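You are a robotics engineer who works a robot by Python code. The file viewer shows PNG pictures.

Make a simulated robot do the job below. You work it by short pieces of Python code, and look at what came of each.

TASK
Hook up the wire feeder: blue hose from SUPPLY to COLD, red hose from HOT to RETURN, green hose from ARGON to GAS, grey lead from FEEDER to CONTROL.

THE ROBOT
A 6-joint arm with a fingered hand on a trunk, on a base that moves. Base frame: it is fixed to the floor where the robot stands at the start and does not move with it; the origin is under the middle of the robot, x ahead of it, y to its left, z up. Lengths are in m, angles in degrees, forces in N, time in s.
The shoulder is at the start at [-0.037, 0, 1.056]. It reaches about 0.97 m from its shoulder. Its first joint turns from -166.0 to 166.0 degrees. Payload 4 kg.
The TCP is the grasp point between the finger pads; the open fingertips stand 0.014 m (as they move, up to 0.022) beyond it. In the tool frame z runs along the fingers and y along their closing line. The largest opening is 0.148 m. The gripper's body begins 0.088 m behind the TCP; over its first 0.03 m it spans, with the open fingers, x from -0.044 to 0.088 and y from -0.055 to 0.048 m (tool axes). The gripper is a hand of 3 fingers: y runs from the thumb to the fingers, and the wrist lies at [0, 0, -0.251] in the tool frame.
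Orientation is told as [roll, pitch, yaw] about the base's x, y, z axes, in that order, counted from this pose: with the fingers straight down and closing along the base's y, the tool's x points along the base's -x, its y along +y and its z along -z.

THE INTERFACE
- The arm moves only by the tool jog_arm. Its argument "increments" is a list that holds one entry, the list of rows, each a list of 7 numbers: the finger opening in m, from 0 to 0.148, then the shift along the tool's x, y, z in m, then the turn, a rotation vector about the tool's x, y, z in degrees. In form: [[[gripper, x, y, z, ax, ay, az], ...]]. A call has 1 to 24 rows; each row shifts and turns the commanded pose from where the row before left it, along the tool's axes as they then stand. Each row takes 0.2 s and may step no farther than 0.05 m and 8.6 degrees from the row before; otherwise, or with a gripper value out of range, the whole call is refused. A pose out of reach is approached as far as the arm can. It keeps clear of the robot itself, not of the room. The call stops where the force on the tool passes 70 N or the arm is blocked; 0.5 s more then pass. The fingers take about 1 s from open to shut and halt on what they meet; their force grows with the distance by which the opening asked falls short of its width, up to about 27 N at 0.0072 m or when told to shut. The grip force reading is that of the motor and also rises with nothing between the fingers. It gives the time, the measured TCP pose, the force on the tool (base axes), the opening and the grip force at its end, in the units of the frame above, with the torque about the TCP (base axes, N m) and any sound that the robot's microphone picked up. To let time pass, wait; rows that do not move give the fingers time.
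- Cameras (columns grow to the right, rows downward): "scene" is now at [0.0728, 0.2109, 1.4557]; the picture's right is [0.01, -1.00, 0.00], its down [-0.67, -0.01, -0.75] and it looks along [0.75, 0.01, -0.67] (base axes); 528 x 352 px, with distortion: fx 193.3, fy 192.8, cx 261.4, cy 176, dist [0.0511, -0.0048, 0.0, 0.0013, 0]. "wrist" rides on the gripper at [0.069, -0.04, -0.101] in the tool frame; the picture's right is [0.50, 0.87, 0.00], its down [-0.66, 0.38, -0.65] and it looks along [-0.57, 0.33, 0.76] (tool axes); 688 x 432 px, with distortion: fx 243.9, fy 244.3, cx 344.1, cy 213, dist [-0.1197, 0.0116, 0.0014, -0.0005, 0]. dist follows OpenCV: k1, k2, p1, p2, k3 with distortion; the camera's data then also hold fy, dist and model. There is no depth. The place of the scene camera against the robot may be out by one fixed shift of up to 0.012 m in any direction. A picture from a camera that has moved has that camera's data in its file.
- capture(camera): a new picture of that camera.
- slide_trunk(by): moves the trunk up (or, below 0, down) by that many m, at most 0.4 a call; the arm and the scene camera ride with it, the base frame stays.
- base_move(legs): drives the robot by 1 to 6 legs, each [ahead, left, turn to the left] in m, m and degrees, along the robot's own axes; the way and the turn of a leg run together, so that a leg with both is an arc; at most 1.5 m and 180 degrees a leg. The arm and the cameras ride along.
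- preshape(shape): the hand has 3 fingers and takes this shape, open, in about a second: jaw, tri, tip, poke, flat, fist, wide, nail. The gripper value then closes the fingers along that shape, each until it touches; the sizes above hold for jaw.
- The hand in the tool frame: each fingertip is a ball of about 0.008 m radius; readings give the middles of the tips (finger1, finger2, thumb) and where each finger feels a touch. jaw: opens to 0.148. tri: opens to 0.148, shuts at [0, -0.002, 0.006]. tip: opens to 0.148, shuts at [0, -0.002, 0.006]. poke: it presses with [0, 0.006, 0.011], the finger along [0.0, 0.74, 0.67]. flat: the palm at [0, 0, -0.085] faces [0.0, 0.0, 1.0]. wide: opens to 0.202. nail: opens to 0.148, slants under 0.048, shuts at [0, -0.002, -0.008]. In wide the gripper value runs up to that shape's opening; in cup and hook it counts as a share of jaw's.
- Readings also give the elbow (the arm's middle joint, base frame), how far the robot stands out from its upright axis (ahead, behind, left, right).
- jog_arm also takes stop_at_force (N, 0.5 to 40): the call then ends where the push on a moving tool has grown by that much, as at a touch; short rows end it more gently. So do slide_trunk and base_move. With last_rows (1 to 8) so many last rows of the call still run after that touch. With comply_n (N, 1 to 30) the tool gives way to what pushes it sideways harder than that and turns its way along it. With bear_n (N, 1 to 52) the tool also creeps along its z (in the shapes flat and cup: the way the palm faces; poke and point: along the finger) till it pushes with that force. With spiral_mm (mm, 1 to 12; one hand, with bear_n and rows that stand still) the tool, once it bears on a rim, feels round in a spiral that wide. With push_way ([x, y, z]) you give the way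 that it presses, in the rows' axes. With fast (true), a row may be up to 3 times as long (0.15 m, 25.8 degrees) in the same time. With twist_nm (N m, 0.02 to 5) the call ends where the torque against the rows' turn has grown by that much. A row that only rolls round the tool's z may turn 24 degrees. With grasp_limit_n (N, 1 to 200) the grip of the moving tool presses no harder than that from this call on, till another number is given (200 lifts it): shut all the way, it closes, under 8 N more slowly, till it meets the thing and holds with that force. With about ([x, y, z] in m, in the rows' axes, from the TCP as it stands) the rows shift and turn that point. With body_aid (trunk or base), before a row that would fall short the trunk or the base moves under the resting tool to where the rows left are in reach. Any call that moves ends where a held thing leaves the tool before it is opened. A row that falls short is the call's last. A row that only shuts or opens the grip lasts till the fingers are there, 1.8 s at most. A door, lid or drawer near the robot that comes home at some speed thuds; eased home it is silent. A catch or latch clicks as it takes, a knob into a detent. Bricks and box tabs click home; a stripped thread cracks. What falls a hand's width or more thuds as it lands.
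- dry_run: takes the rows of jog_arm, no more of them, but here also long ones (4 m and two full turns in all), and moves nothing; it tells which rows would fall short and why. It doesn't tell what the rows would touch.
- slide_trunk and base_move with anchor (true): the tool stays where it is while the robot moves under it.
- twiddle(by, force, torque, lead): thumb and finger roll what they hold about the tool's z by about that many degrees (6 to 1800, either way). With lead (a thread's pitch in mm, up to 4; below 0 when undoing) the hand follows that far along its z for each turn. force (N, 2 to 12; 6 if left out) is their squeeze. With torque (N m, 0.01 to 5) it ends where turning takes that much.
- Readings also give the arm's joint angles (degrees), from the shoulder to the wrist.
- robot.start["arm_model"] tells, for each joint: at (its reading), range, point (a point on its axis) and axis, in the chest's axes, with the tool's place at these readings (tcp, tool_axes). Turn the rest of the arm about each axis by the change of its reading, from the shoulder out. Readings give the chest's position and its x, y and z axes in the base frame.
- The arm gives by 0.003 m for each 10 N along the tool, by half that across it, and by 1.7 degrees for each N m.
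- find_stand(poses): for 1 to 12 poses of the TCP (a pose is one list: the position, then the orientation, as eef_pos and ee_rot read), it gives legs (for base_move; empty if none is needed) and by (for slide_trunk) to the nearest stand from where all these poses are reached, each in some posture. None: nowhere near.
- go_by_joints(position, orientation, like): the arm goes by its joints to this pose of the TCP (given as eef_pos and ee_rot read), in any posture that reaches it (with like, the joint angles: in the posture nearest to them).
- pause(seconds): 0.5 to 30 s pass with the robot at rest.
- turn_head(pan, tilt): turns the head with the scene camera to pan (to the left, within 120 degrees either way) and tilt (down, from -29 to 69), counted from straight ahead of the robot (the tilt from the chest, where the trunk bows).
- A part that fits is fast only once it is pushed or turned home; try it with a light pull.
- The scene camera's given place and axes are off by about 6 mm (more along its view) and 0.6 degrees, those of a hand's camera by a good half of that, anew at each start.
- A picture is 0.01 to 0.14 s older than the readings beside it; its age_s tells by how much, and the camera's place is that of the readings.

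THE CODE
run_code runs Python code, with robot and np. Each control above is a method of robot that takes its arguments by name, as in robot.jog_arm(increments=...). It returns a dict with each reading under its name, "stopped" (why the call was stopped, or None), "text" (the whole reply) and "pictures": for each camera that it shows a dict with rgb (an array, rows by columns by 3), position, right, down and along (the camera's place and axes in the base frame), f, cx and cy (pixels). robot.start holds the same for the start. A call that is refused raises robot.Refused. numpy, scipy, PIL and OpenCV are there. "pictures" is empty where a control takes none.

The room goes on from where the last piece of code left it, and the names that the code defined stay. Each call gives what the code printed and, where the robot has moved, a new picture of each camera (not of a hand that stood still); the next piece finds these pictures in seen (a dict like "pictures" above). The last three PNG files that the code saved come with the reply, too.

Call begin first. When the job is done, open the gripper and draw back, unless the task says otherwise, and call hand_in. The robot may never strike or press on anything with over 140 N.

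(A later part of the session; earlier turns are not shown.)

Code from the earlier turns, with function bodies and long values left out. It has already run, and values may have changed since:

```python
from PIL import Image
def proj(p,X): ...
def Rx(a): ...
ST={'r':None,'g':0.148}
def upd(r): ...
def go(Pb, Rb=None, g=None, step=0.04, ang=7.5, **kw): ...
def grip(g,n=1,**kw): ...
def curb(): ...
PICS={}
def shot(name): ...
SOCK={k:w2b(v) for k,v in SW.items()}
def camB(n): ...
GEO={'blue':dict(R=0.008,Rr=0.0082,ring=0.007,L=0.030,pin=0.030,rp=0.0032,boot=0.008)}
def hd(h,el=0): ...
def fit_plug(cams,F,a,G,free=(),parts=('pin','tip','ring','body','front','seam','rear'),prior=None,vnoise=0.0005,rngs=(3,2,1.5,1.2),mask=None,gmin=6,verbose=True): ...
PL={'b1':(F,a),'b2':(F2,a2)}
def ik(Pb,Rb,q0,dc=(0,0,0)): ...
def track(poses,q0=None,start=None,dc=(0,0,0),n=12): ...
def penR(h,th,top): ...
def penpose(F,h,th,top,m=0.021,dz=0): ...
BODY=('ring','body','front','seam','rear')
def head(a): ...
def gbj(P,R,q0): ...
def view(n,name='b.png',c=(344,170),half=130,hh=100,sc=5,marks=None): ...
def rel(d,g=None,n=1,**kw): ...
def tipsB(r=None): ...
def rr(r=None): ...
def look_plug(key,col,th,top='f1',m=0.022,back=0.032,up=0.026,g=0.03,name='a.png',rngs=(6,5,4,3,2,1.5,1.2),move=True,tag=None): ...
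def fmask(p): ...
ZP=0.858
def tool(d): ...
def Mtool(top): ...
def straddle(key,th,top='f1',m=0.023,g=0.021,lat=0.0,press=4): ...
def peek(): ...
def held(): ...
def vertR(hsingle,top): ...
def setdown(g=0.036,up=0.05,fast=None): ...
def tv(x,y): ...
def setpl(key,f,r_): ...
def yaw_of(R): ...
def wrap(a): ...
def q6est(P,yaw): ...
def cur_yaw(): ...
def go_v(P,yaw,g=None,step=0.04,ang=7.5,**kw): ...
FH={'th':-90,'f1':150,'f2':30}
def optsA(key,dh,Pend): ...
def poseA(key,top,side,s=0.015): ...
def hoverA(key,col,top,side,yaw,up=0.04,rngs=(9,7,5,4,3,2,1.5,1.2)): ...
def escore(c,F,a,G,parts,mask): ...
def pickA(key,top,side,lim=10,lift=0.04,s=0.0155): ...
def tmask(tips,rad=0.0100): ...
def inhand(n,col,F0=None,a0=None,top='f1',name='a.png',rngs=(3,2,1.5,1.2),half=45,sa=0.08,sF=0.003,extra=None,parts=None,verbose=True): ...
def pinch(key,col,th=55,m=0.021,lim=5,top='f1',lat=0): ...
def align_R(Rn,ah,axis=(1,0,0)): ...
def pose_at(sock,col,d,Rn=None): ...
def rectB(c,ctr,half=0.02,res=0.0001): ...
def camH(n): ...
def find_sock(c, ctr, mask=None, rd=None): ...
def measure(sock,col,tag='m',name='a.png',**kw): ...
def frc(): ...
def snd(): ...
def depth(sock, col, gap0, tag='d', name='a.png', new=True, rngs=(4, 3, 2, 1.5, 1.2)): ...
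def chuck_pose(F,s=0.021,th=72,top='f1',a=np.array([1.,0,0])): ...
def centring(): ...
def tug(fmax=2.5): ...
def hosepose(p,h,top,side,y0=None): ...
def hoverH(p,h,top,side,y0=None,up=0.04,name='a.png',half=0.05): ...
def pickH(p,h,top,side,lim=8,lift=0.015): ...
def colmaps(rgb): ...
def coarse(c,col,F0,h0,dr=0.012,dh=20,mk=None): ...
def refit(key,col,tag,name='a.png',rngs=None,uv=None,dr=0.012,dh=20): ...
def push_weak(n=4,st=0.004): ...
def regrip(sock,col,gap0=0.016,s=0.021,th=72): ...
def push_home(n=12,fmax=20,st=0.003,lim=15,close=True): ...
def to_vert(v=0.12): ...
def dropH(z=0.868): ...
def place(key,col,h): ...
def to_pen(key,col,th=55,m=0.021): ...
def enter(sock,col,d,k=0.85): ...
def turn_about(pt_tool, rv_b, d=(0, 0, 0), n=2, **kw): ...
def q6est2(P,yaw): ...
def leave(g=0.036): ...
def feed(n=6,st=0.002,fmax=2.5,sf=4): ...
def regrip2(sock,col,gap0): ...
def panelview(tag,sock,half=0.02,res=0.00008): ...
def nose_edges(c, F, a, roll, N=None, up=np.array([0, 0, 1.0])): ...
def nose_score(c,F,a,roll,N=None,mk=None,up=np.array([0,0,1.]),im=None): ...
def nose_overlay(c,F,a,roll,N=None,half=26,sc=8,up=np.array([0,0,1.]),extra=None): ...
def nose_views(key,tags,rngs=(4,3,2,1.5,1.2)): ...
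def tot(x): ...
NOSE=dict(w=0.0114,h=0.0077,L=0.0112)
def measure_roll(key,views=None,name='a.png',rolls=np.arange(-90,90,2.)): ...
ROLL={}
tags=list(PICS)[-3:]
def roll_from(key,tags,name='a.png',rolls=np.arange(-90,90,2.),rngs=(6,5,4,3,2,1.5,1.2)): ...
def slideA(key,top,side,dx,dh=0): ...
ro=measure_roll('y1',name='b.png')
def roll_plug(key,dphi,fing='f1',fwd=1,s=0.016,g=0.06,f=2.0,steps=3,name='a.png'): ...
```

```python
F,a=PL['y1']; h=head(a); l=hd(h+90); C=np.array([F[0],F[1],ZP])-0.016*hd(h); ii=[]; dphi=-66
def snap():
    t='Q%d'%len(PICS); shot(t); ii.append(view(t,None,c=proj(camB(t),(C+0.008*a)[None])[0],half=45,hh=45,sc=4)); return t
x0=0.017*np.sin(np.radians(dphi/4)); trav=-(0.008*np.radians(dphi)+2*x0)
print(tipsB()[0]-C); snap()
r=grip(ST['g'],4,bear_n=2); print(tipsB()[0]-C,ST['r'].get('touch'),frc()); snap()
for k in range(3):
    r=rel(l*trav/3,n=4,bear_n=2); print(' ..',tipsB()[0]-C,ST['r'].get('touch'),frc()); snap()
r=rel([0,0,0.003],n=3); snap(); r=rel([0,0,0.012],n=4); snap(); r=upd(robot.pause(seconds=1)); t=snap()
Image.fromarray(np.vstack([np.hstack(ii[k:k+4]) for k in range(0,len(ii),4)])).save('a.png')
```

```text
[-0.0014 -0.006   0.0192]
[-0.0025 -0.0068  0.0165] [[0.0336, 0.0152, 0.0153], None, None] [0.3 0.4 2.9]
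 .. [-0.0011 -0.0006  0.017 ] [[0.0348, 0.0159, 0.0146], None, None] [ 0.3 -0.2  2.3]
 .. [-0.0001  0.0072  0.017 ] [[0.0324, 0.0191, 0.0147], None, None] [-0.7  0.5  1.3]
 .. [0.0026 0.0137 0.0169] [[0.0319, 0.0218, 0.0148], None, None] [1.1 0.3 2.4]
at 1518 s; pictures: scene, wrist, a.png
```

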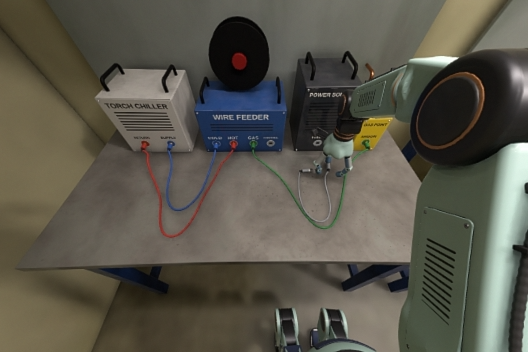

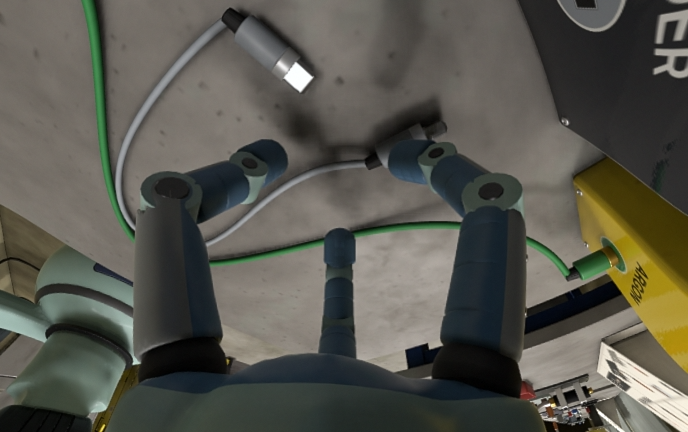

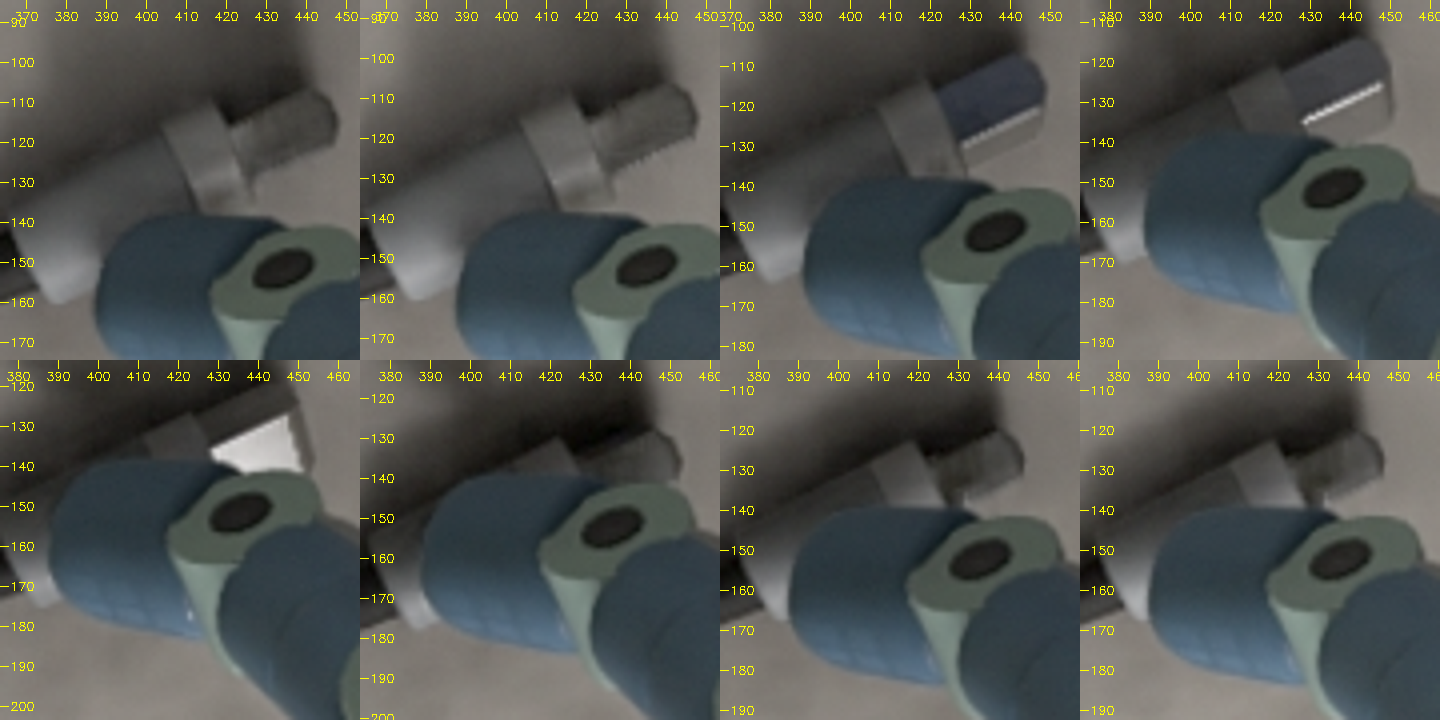

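```python
print(PL['y2'],optsA('y2',95,[0.82,-0.165]))
tag=hoverA('y2','grey','f2',-1,-205,rngs=(6,5,4,3,2,1.5,1.2)) if False else hoverA('y2','grey','th',-1,-85,rngs=(6,5,4,3,2,1.5,1.2))
```

```text
(array([ 0.8041, -0.241 ,  0.8577]), array([ 0.0962, -0.9954,  0.    ])) [('th', -1, -84, array([ -5., -93.])), ('f1', 1, -144, array([ 55., -33.])), ('f2', 1, -24, array([ -65., -153.])), ('f2', -1, -204, array([115.,  27.]))]
y2 F [ 0.8041 -0.2419  0.8578] head -85.9 score 17.2
at 1521 s; pictures: scene, wrist, a.png
```

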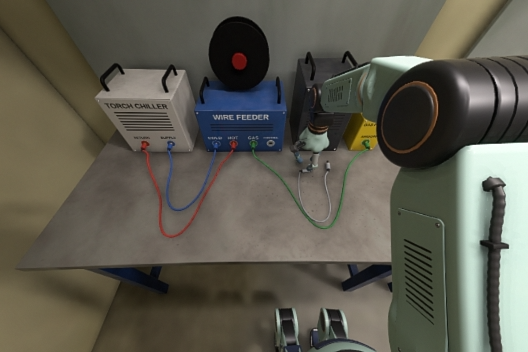

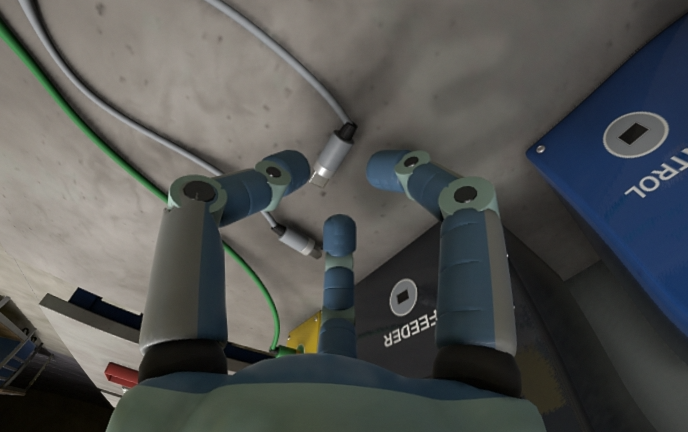

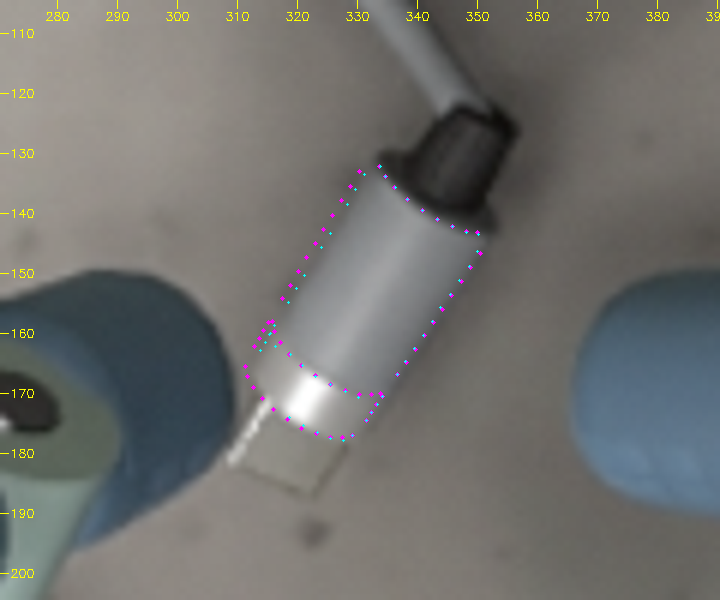

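```python
import inspect
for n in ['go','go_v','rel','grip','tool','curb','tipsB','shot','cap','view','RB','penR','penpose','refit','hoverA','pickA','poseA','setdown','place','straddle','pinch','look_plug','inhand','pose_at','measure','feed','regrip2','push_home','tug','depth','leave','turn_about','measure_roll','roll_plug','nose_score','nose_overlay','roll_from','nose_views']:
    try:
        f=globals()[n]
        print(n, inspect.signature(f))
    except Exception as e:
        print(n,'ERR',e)
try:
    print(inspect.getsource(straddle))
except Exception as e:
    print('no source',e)
print(curb())
print(GEO)
print(PL if 'PL' in globals() else None)
```

```text
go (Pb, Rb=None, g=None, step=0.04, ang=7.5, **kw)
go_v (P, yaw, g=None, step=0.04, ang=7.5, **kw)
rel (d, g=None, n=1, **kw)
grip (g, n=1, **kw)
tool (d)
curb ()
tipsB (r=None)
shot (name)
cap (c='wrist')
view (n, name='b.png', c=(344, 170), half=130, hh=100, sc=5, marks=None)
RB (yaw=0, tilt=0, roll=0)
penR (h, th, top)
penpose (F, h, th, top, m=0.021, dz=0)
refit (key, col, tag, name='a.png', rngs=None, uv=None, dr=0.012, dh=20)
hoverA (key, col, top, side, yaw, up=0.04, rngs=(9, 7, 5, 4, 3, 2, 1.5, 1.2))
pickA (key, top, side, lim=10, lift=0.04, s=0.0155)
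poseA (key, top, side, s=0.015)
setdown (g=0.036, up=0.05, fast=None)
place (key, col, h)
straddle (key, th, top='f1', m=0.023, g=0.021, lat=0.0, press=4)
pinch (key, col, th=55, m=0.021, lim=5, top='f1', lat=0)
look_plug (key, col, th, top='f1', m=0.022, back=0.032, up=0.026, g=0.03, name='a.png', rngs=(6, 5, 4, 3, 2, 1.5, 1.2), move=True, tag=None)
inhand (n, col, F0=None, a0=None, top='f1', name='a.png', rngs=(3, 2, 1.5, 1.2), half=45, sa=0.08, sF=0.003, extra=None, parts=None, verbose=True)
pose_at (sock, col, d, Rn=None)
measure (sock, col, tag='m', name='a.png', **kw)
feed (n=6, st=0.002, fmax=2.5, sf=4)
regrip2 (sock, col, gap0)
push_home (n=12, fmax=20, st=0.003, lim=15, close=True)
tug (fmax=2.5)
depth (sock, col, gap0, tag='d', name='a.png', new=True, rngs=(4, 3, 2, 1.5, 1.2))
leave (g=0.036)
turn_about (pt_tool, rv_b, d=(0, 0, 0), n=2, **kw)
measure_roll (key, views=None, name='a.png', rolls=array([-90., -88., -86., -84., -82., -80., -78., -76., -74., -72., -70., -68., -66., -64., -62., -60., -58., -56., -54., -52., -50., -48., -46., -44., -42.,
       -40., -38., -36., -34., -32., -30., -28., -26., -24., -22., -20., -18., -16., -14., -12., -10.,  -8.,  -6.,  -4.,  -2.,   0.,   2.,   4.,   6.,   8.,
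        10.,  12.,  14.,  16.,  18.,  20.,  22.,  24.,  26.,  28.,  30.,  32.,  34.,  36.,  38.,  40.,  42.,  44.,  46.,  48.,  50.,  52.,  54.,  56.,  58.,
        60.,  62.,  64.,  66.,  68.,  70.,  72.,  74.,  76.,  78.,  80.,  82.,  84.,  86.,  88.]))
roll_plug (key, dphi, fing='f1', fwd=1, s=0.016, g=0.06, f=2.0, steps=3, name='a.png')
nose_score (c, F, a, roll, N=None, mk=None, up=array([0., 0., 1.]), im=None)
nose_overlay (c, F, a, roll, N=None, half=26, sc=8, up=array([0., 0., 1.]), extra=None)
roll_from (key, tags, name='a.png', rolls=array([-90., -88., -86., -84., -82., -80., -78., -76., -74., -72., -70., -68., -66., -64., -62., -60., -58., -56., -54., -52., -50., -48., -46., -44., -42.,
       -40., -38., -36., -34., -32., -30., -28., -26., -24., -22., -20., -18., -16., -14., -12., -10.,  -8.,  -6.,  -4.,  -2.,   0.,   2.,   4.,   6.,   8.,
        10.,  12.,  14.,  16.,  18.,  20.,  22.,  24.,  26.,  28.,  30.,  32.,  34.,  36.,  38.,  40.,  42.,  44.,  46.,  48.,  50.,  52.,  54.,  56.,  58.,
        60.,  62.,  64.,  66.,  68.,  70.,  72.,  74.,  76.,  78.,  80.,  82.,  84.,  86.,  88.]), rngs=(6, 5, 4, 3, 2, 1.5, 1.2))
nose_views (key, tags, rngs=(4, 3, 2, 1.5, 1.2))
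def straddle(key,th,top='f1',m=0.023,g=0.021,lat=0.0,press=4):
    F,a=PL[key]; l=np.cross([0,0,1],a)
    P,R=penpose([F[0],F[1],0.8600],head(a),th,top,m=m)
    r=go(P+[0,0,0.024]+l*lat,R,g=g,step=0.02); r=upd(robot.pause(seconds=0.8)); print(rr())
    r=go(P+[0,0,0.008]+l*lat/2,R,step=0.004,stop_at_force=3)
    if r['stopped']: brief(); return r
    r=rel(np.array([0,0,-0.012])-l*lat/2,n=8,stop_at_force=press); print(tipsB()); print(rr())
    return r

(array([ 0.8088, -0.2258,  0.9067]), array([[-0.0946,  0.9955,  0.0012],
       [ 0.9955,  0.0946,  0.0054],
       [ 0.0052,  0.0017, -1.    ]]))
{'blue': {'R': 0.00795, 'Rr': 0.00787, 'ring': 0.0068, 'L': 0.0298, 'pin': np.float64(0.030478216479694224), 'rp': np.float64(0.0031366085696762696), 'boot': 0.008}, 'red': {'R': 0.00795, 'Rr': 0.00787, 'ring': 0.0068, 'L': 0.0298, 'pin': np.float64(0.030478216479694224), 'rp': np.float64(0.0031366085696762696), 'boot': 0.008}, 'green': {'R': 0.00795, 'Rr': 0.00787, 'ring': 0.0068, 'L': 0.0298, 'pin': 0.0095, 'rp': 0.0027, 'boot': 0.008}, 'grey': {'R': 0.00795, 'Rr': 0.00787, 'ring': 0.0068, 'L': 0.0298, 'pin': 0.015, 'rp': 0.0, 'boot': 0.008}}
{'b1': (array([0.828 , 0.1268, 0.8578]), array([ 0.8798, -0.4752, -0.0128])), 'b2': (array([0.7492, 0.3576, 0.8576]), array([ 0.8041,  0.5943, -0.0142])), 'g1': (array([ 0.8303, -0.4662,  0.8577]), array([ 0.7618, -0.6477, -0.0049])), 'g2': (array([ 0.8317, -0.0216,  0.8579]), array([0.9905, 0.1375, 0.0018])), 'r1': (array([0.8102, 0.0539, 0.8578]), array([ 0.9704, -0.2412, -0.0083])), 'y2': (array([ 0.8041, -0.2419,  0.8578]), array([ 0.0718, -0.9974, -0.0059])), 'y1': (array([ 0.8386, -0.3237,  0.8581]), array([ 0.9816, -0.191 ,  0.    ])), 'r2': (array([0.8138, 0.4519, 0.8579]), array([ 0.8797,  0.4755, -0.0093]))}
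at 1521 s; pictures: none, as the robot has not moved
```

```python
ok=pickA('y2','th',-1,lift=0.015); print(ok, curb()[0], cur_yaw(), ST['r']['joint angles'])
shot('t0'); view('t0','a.png')
```

```text
STOP stopped in row 7: the force on the tool changed by as much as was asked; the commanded pose now lies on the row's line, as far along as the tool got
[0.8601 0.8592 0.8609] r [0.0256 0.0257 0.0257] z [0.0057 0.0064 0.0048] gap 0.0351 gf 0.0 t 1525.3 touch [None, [-0.0229, 0.0084, 0.0148], None]
r [0.0163 0.0138 0.0182] z [0.0051 0.0025 0.006 ] gap 0.0206 gf 7.1 t 1526.8 touch [[0.0086, 0.0059, 0.005], [-0.0083, 0.0024, 0.0048], [-0.0009, -0.0125, 0.0073]]
r [0.0154 0.0166 0.0167] z [0.0053 0.0049 0.0054] gap 0.0204 gf 7.2 t 1528.9 touch [[0.0109, 0.0026, 0.0072], [-0.0124, 0.002, 0.0062], [-0.0005, -0.011, 0.0067]]
r [0.0154 0.0166 0.0167] z [0.0053 0.0049 0.0054] gap 0.0204 gf 6.9 t 1529.9 touch [[0.0108, 0.0022, 0.007], [-0.013, 0.0026, 0.0073], [-0.001, -0.011, 0.0061]]
True [ 0.8094 -0.2253  0.881 ] -85.5705235969148 [-3.7, 33.0, 0.0, 82.9, -0.4, 54.0, -1.3]
at 1530 s; pictures: scene, wrist, a.png
```

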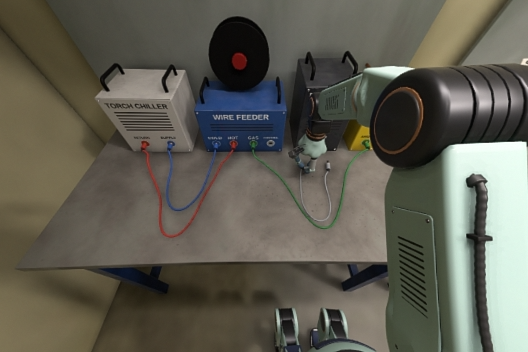

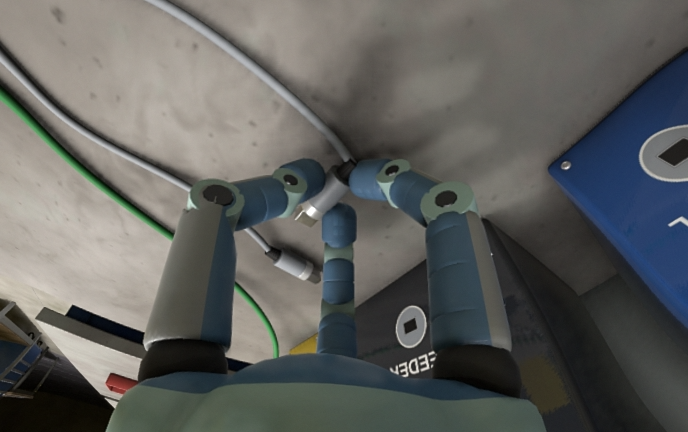

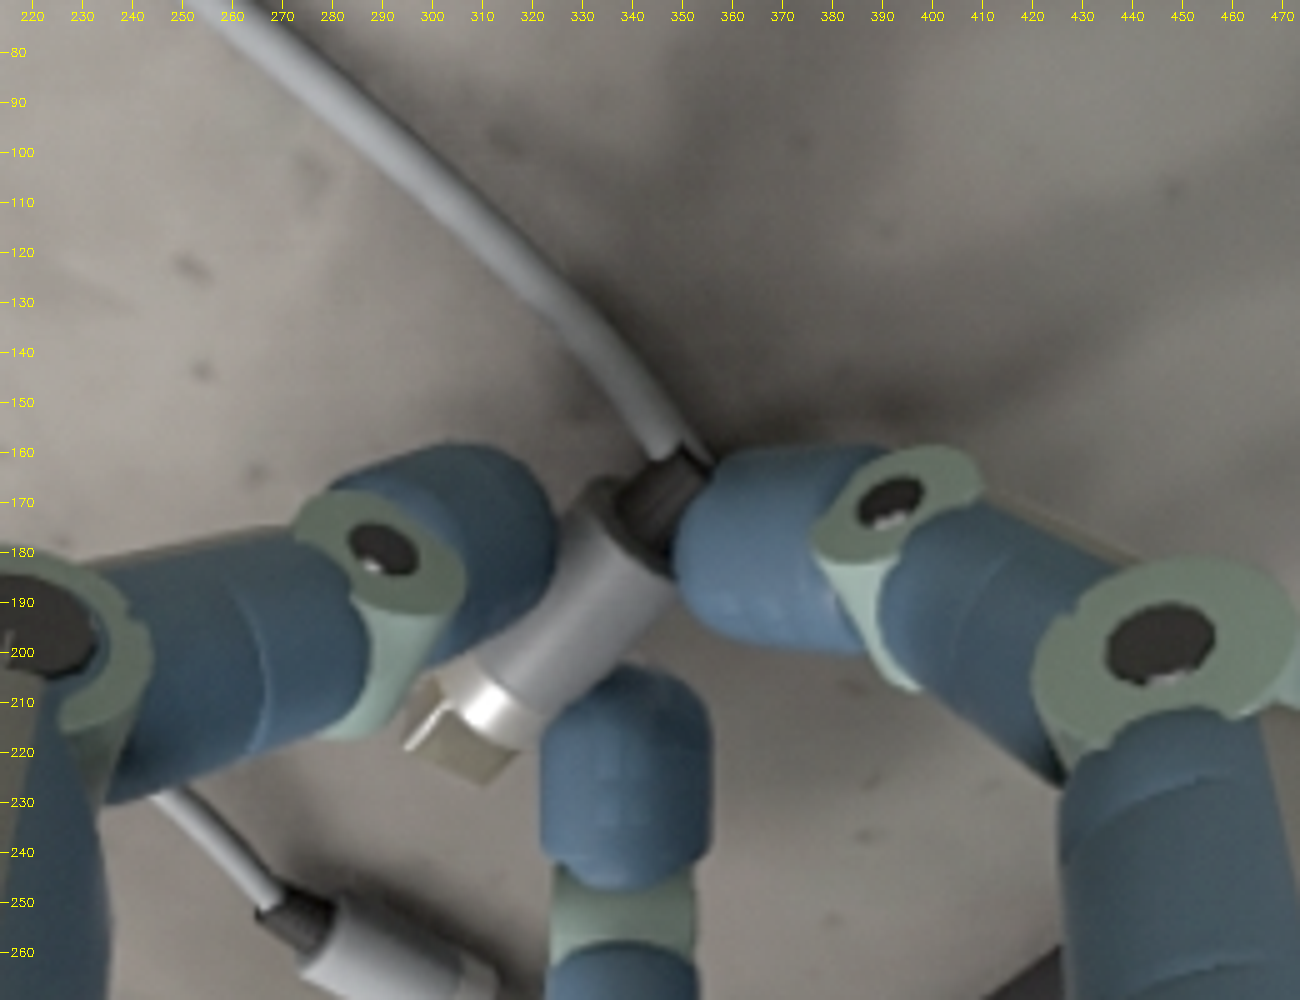

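```python
r=go_v([0.818,-0.165,0.881],8,step=0.008,ang=5); print(rr()); shot('t0'); view('t0','a.png')
place('y2','grey',8)
```

```text
r [0.0154 0.0166 0.0163] z [0.0053 0.0049 0.0048] gap 0.0199 gf 6.7 t 1534.6 touch [[0.0123, 0.0032, 0.0066], [-0.0127, 0.004, 0.0071], [-0.0016, -0.0109, 0.0074]]
STOP stopped in row 7: the force on the tool changed by as much as was asked; the commanded pose now lies on the row's line, as far along as the tool got
r [0.0154 0.0158 0.0163] z [0.0053 0.0032 0.0048] gap 0.0201 gf 8.6 t 1538.0 touch [[0.0114, 0.0034, 0.0069], [-0.0129, 0.0016, 0.0068], [-0.001, -0.0108, 0.0072]]
y2 F [ 0.8388 -0.1708  0.8582] head -0.7 score 24.9
at 1542 s; pictures: scene, wrist, a.png, b.png
```

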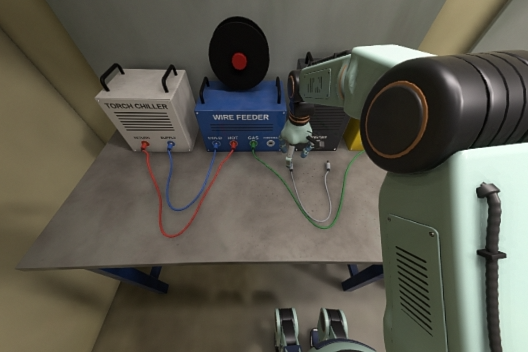

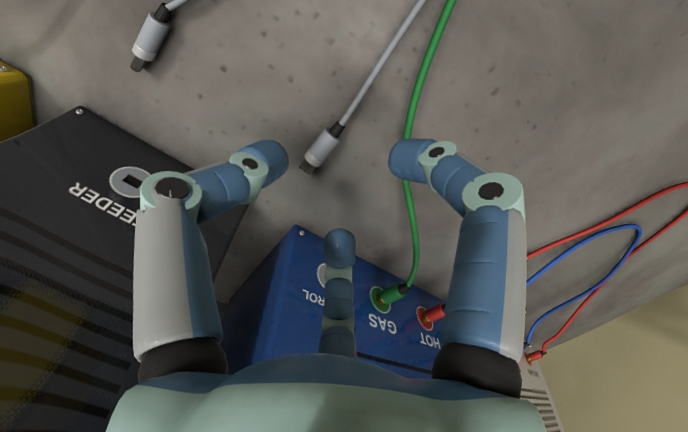

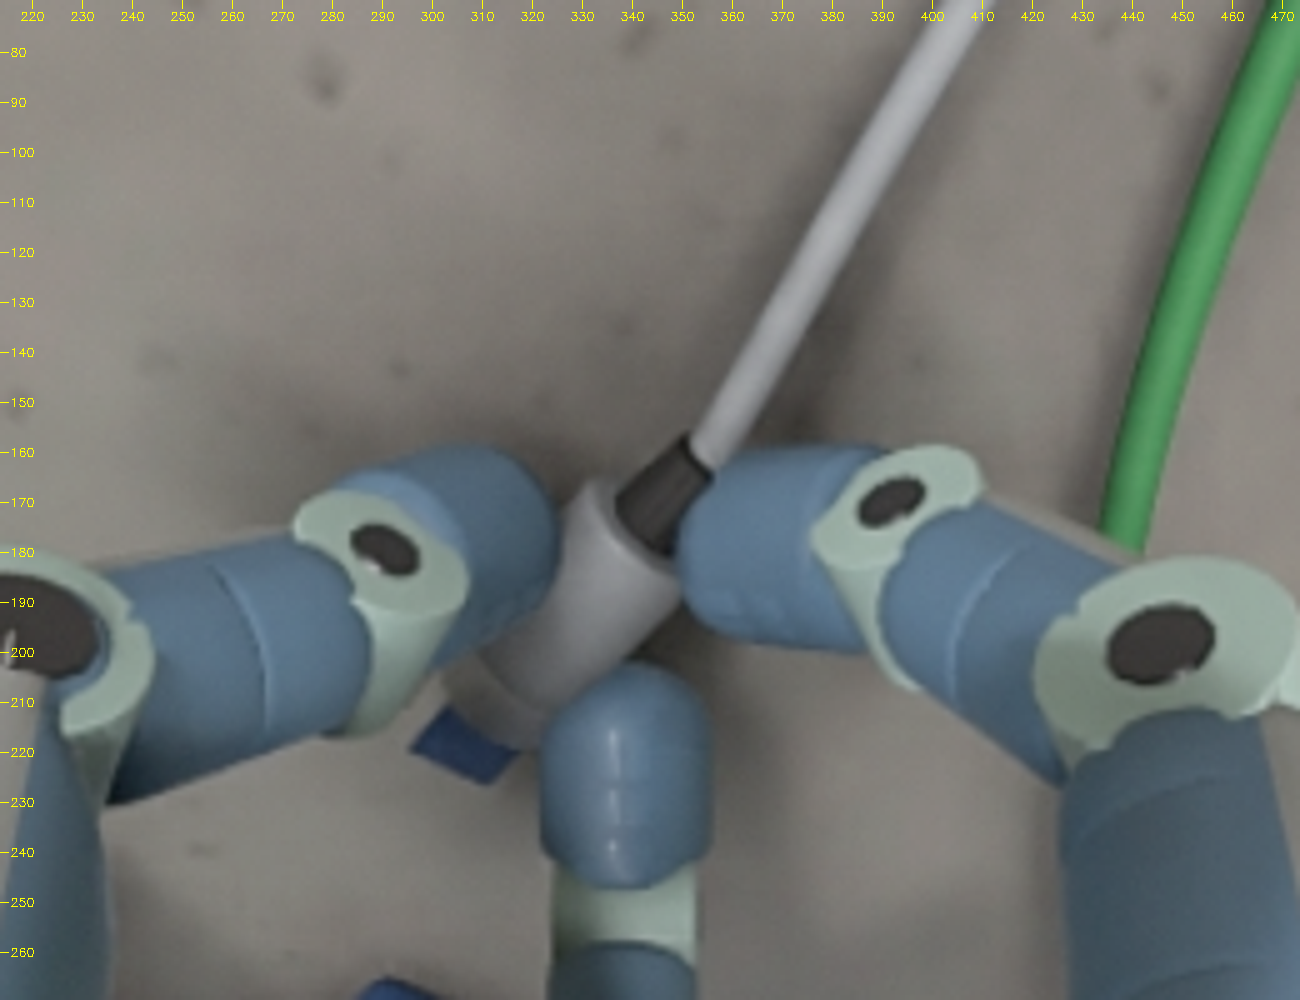

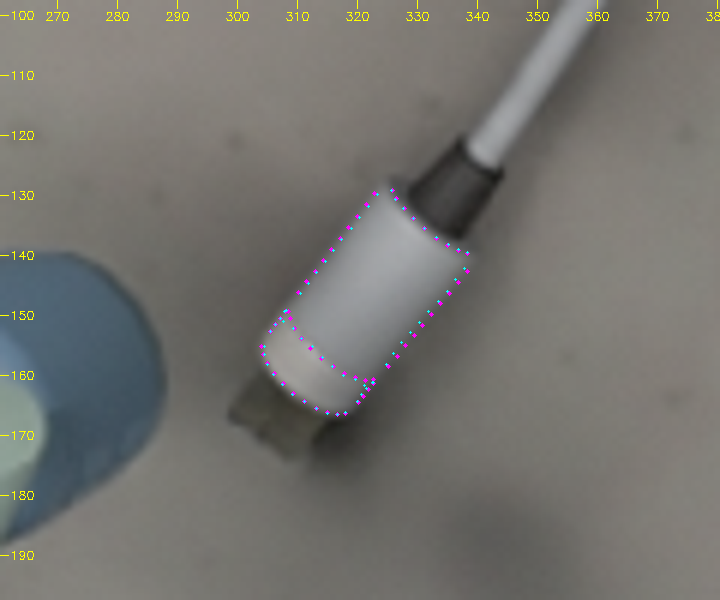

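```python
measure_roll('y2',name='a.png'); print(PL['y2'])
r=go_v([0.82,-0.32,0.92],-30,g=0.07); shot('t1'); refit('y1','grey','t1',name='c.png',rngs=(9,7,5,4,3,2,1.5,1.2))
measure_roll('y1',name='b.png'); print(PL['y1'])
```

```text
y2 F [ 0.8392 -0.1705  0.8585] head 0.0 score 20.2
y2 F [ 0.8383 -0.1709  0.8582] head -0.1 score 22.4
y2 F [ 0.8393 -0.1714  0.8577] head -0.2 score 25.0
y2 roll 8.0 views [ 8. 14. 10.] [13.1 14.5 12.6]
(array([ 0.8389, -0.1709,  0.8581]), array([ 1.    , -0.0016,  0.    ]))
y1 F [ 0.8385 -0.3196  0.8583] head -9.6 score 22.7
y1 F [ 0.8385 -0.3194  0.8581] head -9.2 score 21.3
y1 F [ 0.8394 -0.3191  0.8577] head -9.9 score 24.6
y1 F [ 0.8387 -0.3193  0.8577] head -9.9 score 28.0
y1 roll 66.0 views [66. 68. 68.] [ 9.7  7.2 10.1]
(array([ 0.8389, -0.3192,  0.8578]), array([ 0.9858, -0.1679,  0.    ]))
at 1559 s; pictures: scene, wrist, a.png, c.png, b.png
```

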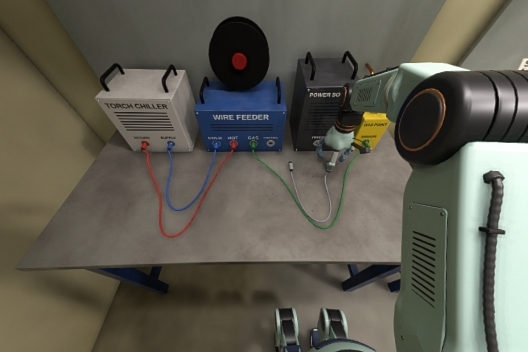

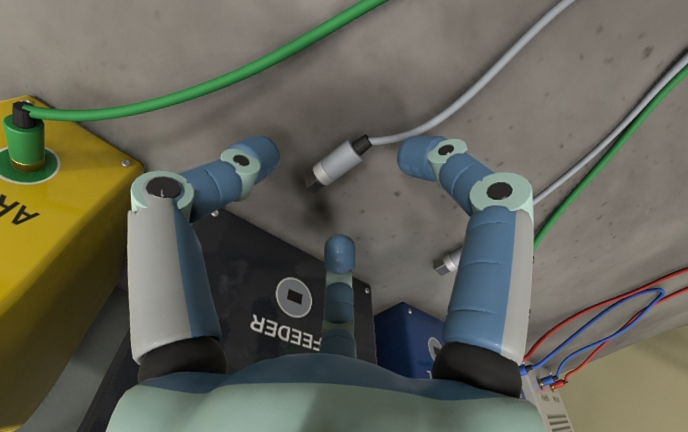

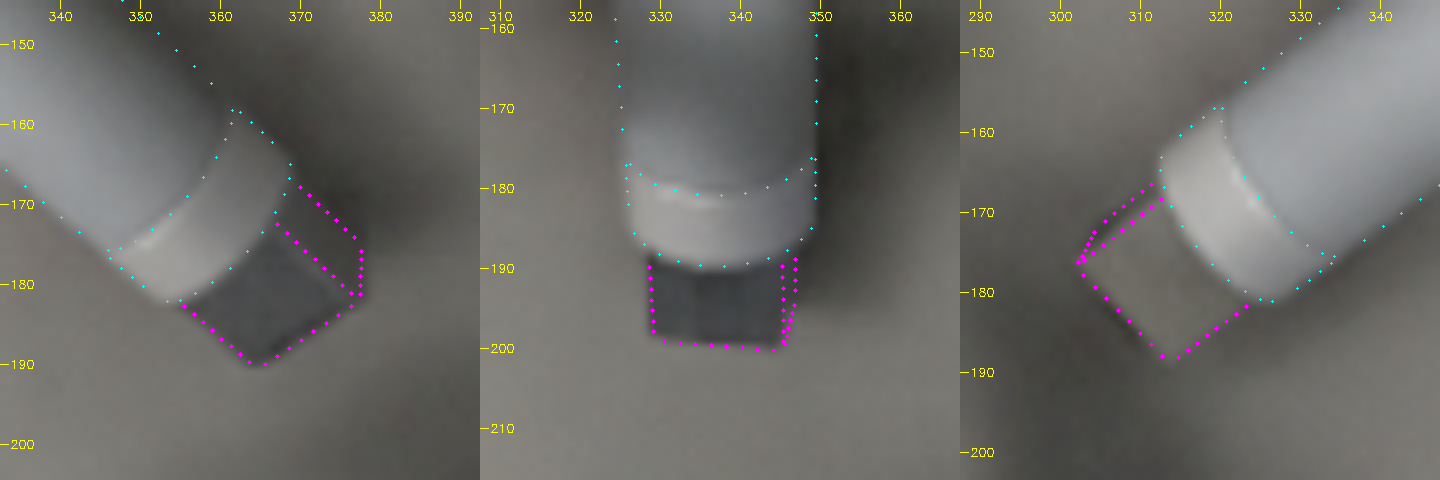

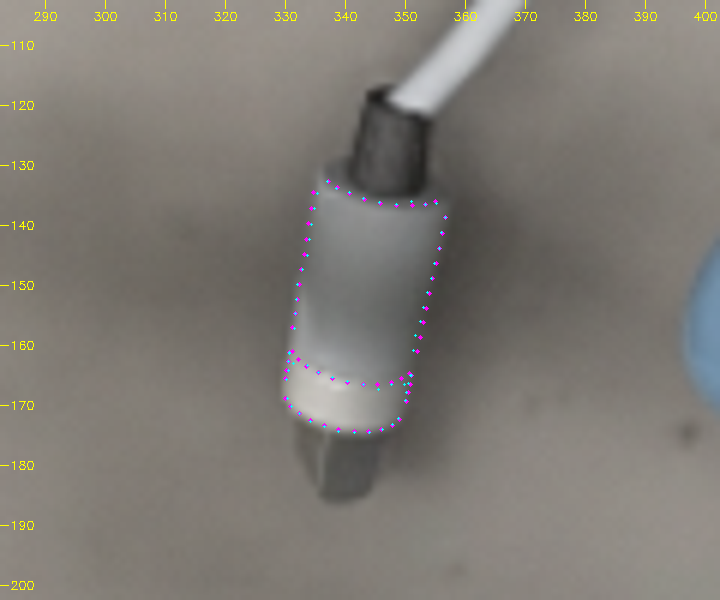

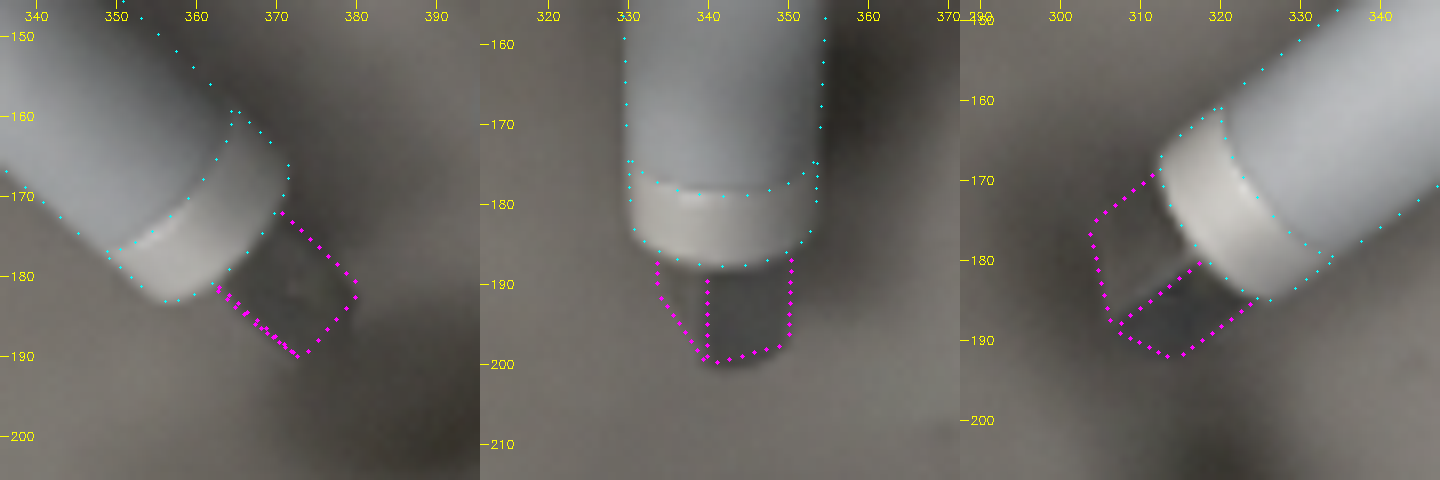

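```python
r=go_v([0.72,-0.31,1.04],-30,g=0.03)
Ps=np.array([0.76,-0.31,1.01]); Rs=penR(-5,60,'f1'); q,e=ik(Ps,Rs,[0,15,125,0,-35,55]); print(q,e)
F,a=PL['y1']; 
Pp,Rp=penpose([F[0],F[1],0.86],-10,55,'f1',0.022)
poses=[(Pp,Rp)]
for ro in (0,-30,30):
    Rn=Rx(ro)@penR(0,55,'f1'); poses.append((SOCK['FEEDER']-[0.035,0,0]-Rn@Mtool('f1'),Rn))
poses.append(chuck_pose(SOCK['FEEDER']))
track(poses,q0=q,start=(Ps,Rs))
```

```text
[  6.1655   1.7195 137.7638  -4.278  -29.6473  63.7498] 3.660896240297965e-11
q [  3.  26. 126.   8. -38.  58.] margin [158.  88.  10. 156.  77. 109.] min|q5| 31 err 0.0 elbow [ 0.48 -0.27  1.33] wrist [ 0.61 -0.28  1.01]
q [  3.  26. 115.  -8. -26.  65.] margin [161.  92.  21. 156.  78. 107.] min|q5| 26 err 0.0 elbow [ 0.47 -0.27  1.34] wrist [ 0.68 -0.28  1.05]
q [ -7.  29. 114.  38. -38.   5.] margin [157.  89.  32. 126.  77. 113.] min|q5| 26 err 0.0 elbow [ 0.49 -0.23  1.32] wrist [ 0.68 -0.21  1.03]
q [ 13.  30. 112. -49. -40. 121.] margin [151.  88.  32. 115.  75.  51.] min|q5| 26 err 0.0 elbow [ 0.49 -0.31  1.32] wrist [ 0.68 -0.36  1.03]
q [  3.  34. 118.  -5. -55.  62.] margin [152.  84.  29. 120.  60.  57.] min|q5| 40 err 0.0 elbow [ 0.51 -0.27  1.3 ] wrist [ 0.65 -0.28  0.98]
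at 1560 s; pictures: scene, wrist
```

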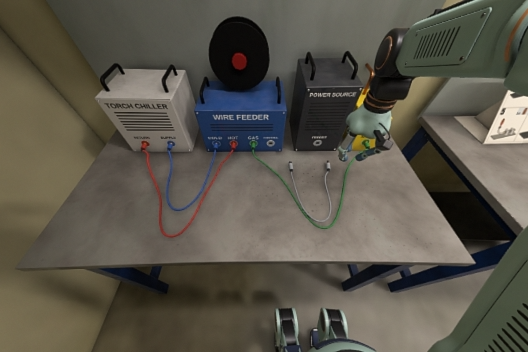

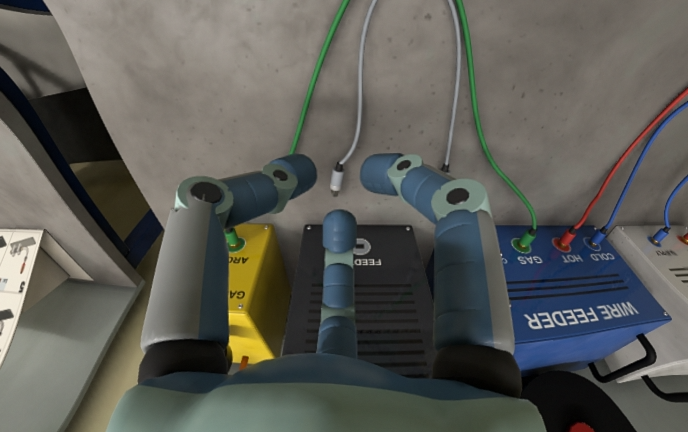

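```python
gbj(Ps,Rs,q)
F,a=PL['y1']; P,R=penpose([F[0],F[1],ZP],head(a),55,'f1',0.022)
r=go(P+[-0.03,0,0.07],R,g=0.03,step=0.025)
look_plug('y1','grey',55,m=0.022,tag='Y0'); print(PL['y1'])
```

```text
ik [  6.   2. 138.  -4. -30.  64.] 3.660896240297965e-11
t 1563.2 posB [ 0.7601 -0.3096  1.0104] rpy [40.7, 49.0, -124.4] F_B [-0.9  0.6 -0.1] T_B [-0.01  0.02  0.01] gap 0.0304 gf 0.1 stop None
[6.2, 1.8, 0.0, 137.8, -4.5, -29.9, 64.2]
y1 F [ 0.8386 -0.3186  0.8579] head -9.9 score 20.5
(array([ 0.8386, -0.3186,  0.8579]), array([ 0.9852, -0.1713,  0.001 ]))
at 1566 s; pictures: scene, wrist, a.png
```

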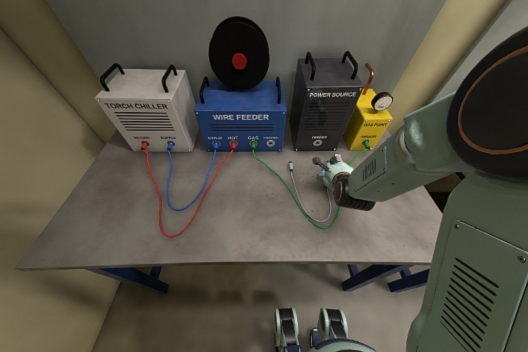

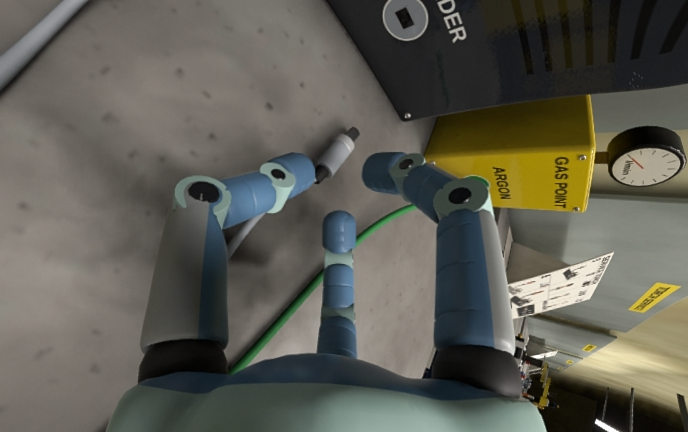

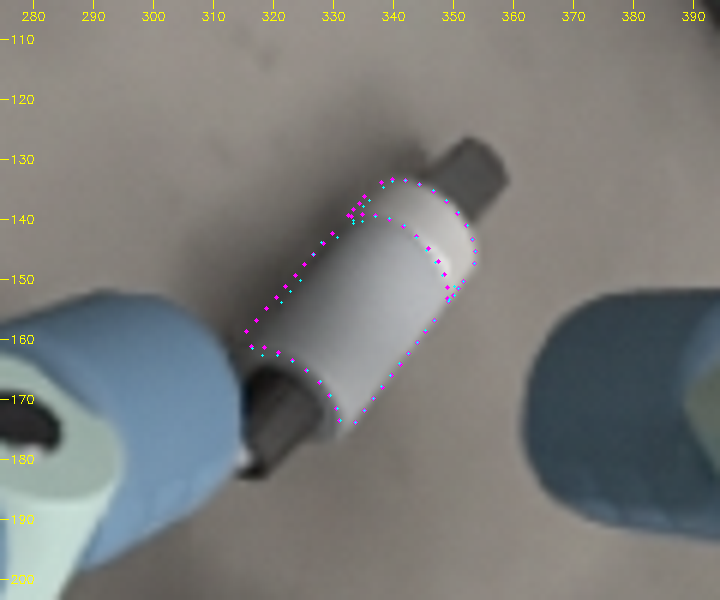

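```python
GEO['grey']['pin']=0.0118
def roll_start(key,psi0,m=0.0225,th=55,top='f1',g=0.021):
    F,a=PL[key]; h=head(a); l=hd(h+90)
    P,R=penpose([F[0],F[1],ZP],h,th,top,m=m); sg=np.sign(psi0) if psi0 else 1
    r=go(P+[0,0,0.028],R,g=g,step=0.02); r=upd(robot.pause(seconds=0.8))
    T=tipsB(); C=np.array([F[0],F[1],ZP])-m*hd(h); lat=(T-C)@l; i=int(np.argmax(sg*lat)); print('tips lat',lat.round(4),'z',(T[:,2]-ZP).round(4),'along',((T-C)@hd(h)).round(4))
    x0=0.016*np.sin(np.radians(psi0)); z0=0.016*np.cos(np.radians(psi0))
    r=rel(l*(x0-lat[i])+[0,0,ZP+z0+0.005-T[i,2]],n=3,stop_at_force=2)
    r=rel([0,0,-0.008],n=8,stop_at_force=1.5); T=tipsB(); print('touch lat',((T-C)@l).round(4),'z',(T[:,2]-ZP).round(4),rr(),frc())
    RS.update(C=C,l=l,h=h,i=i,psi0=psi0,psi=psi0,key=key)
def rollfit(tag,F0,a0,name=None,rolls=np.arange(-90,90,2.),rngs=(4,3,2,1.5,1.2)):
    c=camB(tag); mk0=fmask(PICS[tag])
    pr=lambda F,a:[(F[2]-ZP)/0.0005,a[2]/0.02]
    F,a,_,_,E=fit_plug([c],F0,a0,GEO['grey'],parts=BODY,prior=pr,mask=mk0,rngs=rngs,verbose=False)
    im=np.log(c['rgb'].astype(float)+15); S=np.array([nose_score(c,F,a,ro,NOSE,lambda P:mk0(c,P,None),im=im) for ro in rolls]); ro=rolls[S.argmax()]
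    print(tag,'F',F.round(4),'h',round(head(a),1),'roll',ro,round(S.max(),1)); o=nose_overlay(c,F,a,ro,NOSE,half=30)
    if name: Image.fromarray(o).save(name)
    return F,a,ro,o
RS={}
roll_start('y1',25); shot('Y1'); F,a,ro,o=rollfit('Y1',*PL['y1'],name='a.png'); view('Y1','b.png')
```

```text
tips lat [ 0.0001 -0.016   0.0145] z [0.0499 0.028  0.0284] along [0.0174 0.0012 0.0012]
STOP stopped in row 8: the force on the tool changed by as much as was asked; the commanded pose now lies on the row's line, as far along as the tool got
touch lat [-0.0082 -0.0242  0.0076] z [0.033  0.0111 0.0114] r [0.018  0.0182 0.0187] z [0.0068 0.006  0.0053] gap 0.0211 gf 0.1 t 1570.7 touch [None, None, [-0.0068, -0.0172, 0.0084]] [ 0.9 -0.2  0.9]
Y1 F [ 0.8376 -0.3188  0.858 ] h -9.9 roll 58.0 14.0
at 1571 s; pictures: scene, wrist, a.png, b.png
```

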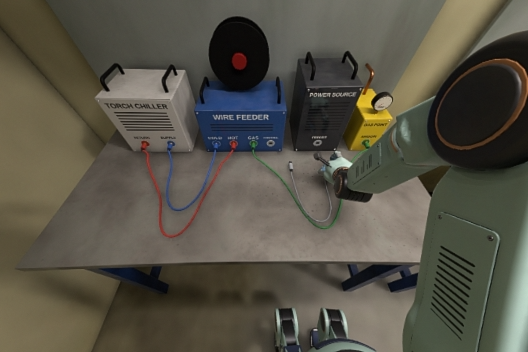

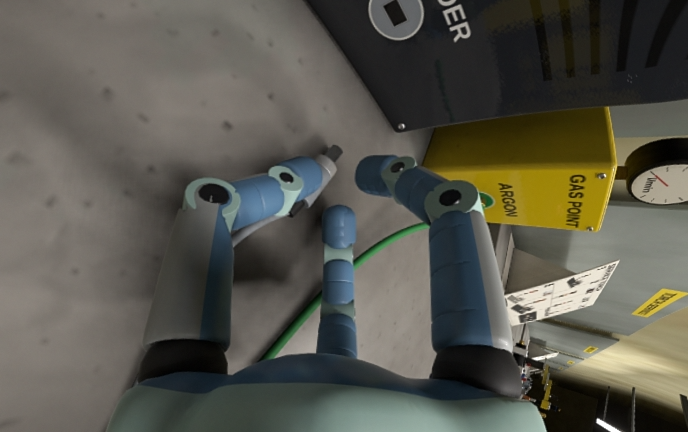

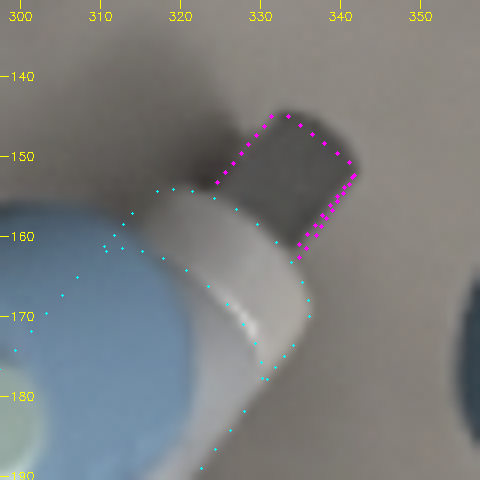

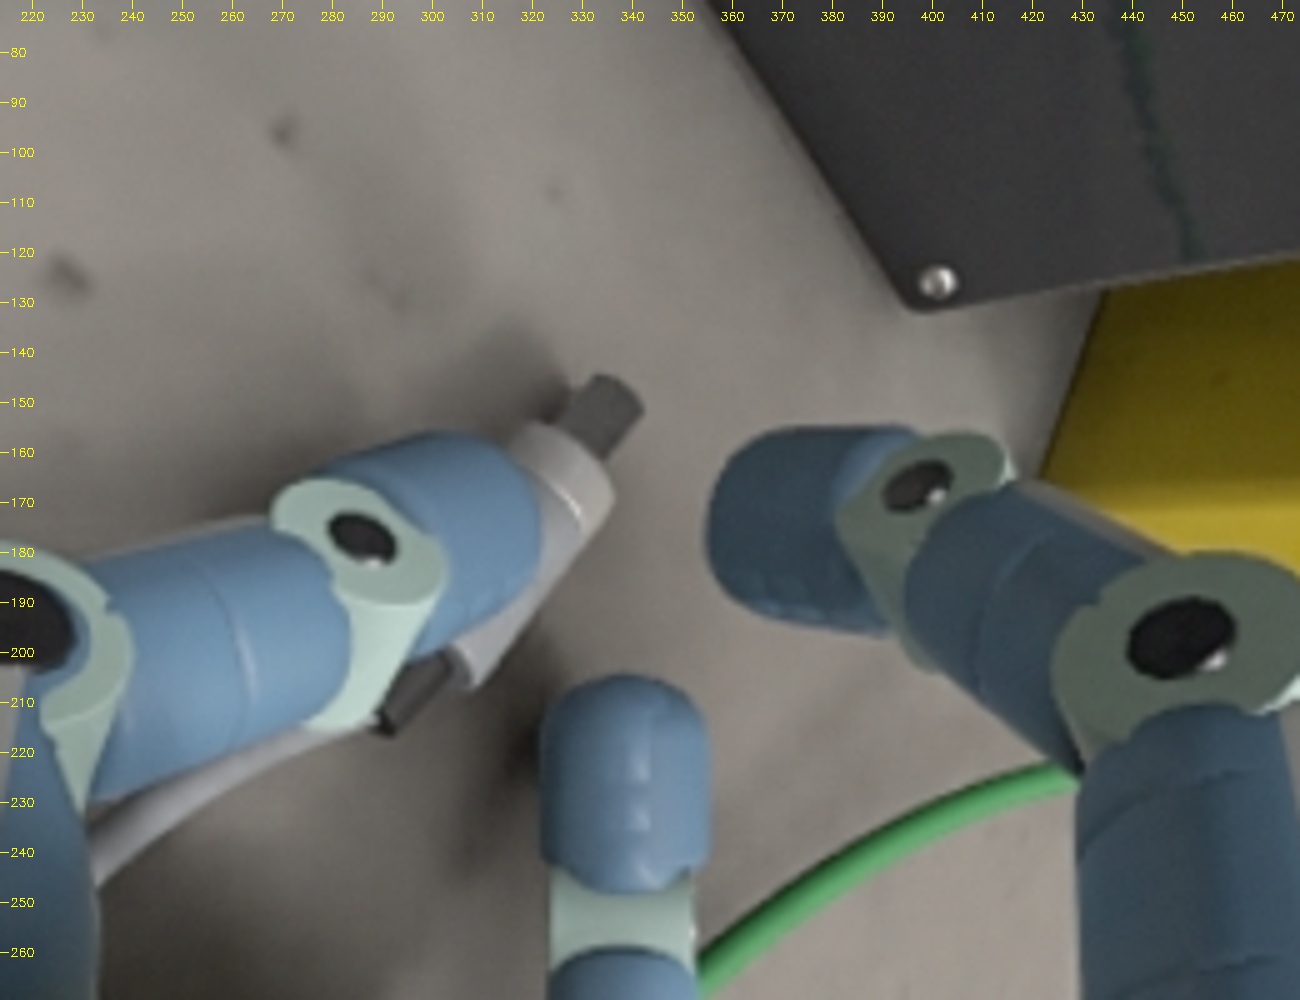

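```python
def touchB(i):
    r=ST['r']; t=r.get('touch')
    if not t or t[i] is None: return None
    d=curb()[1]@(np.array(t[i])-np.array(r['fingertips'][i])); return d
def psi_of(i):
    d=touchB(i)
    return None if d is None else round(float(np.degrees(np.arctan2(-d@RS['l'],-d[2]))),1)
def roll_step(p0,p1,f=1.5,k=1.0):
    dx=k*0.008*2*np.radians(p1-p0)+0.016*(np.sin(np.radians(p1))-np.sin(np.radians(p0))); dz=0.016*(np.cos(np.radians(p1))-np.cos(np.radians(p0)))
    r=rel(RS['l']*dx+[0,0,dz],n=max(2,int(abs(dx)/0.001)),bear_n=f,push_way=tool([0,0,-1]))
    T=tipsB(); print('lat',((T-RS['C'])@RS['l']).round(4),'z',(T[:,2]-ZP).round(4),'psi',[psi_of(i) for i in range(3)],frc())
ims=[o]
for k,(p0,p1) in enumerate(((38,50),(50,62))):
    roll_step(p0,p1); t='Y%d'%(k+2); shot(t); F,a,ro,o=rollfit(t,F+RS['l']*0.003,a); ims.append(o)
Image.fromarray(np.hstack(ims)).save('a.png'); view(t,'b.png')
```

```text
lat [-0.0024 -0.0185  0.0138] z [0.031  0.0091 0.0085] psi [None, None, None] [ 0.4 -0.6 -0.2]
Y2 F [ 0.8388 -0.3207  0.8581] h -10.5 roll 70.0 16.2
lat [ 0.0025 -0.0136  0.0184] z [0.025  0.0031 0.0026] psi [None, None, None] [ 0.3 -0.1  0. ]
Y3 F [ 0.8385 -0.3158  0.8578] h -10.2 roll 64.0 9.4
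at 1575 s; pictures: scene, wrist, a.png, b.png
```

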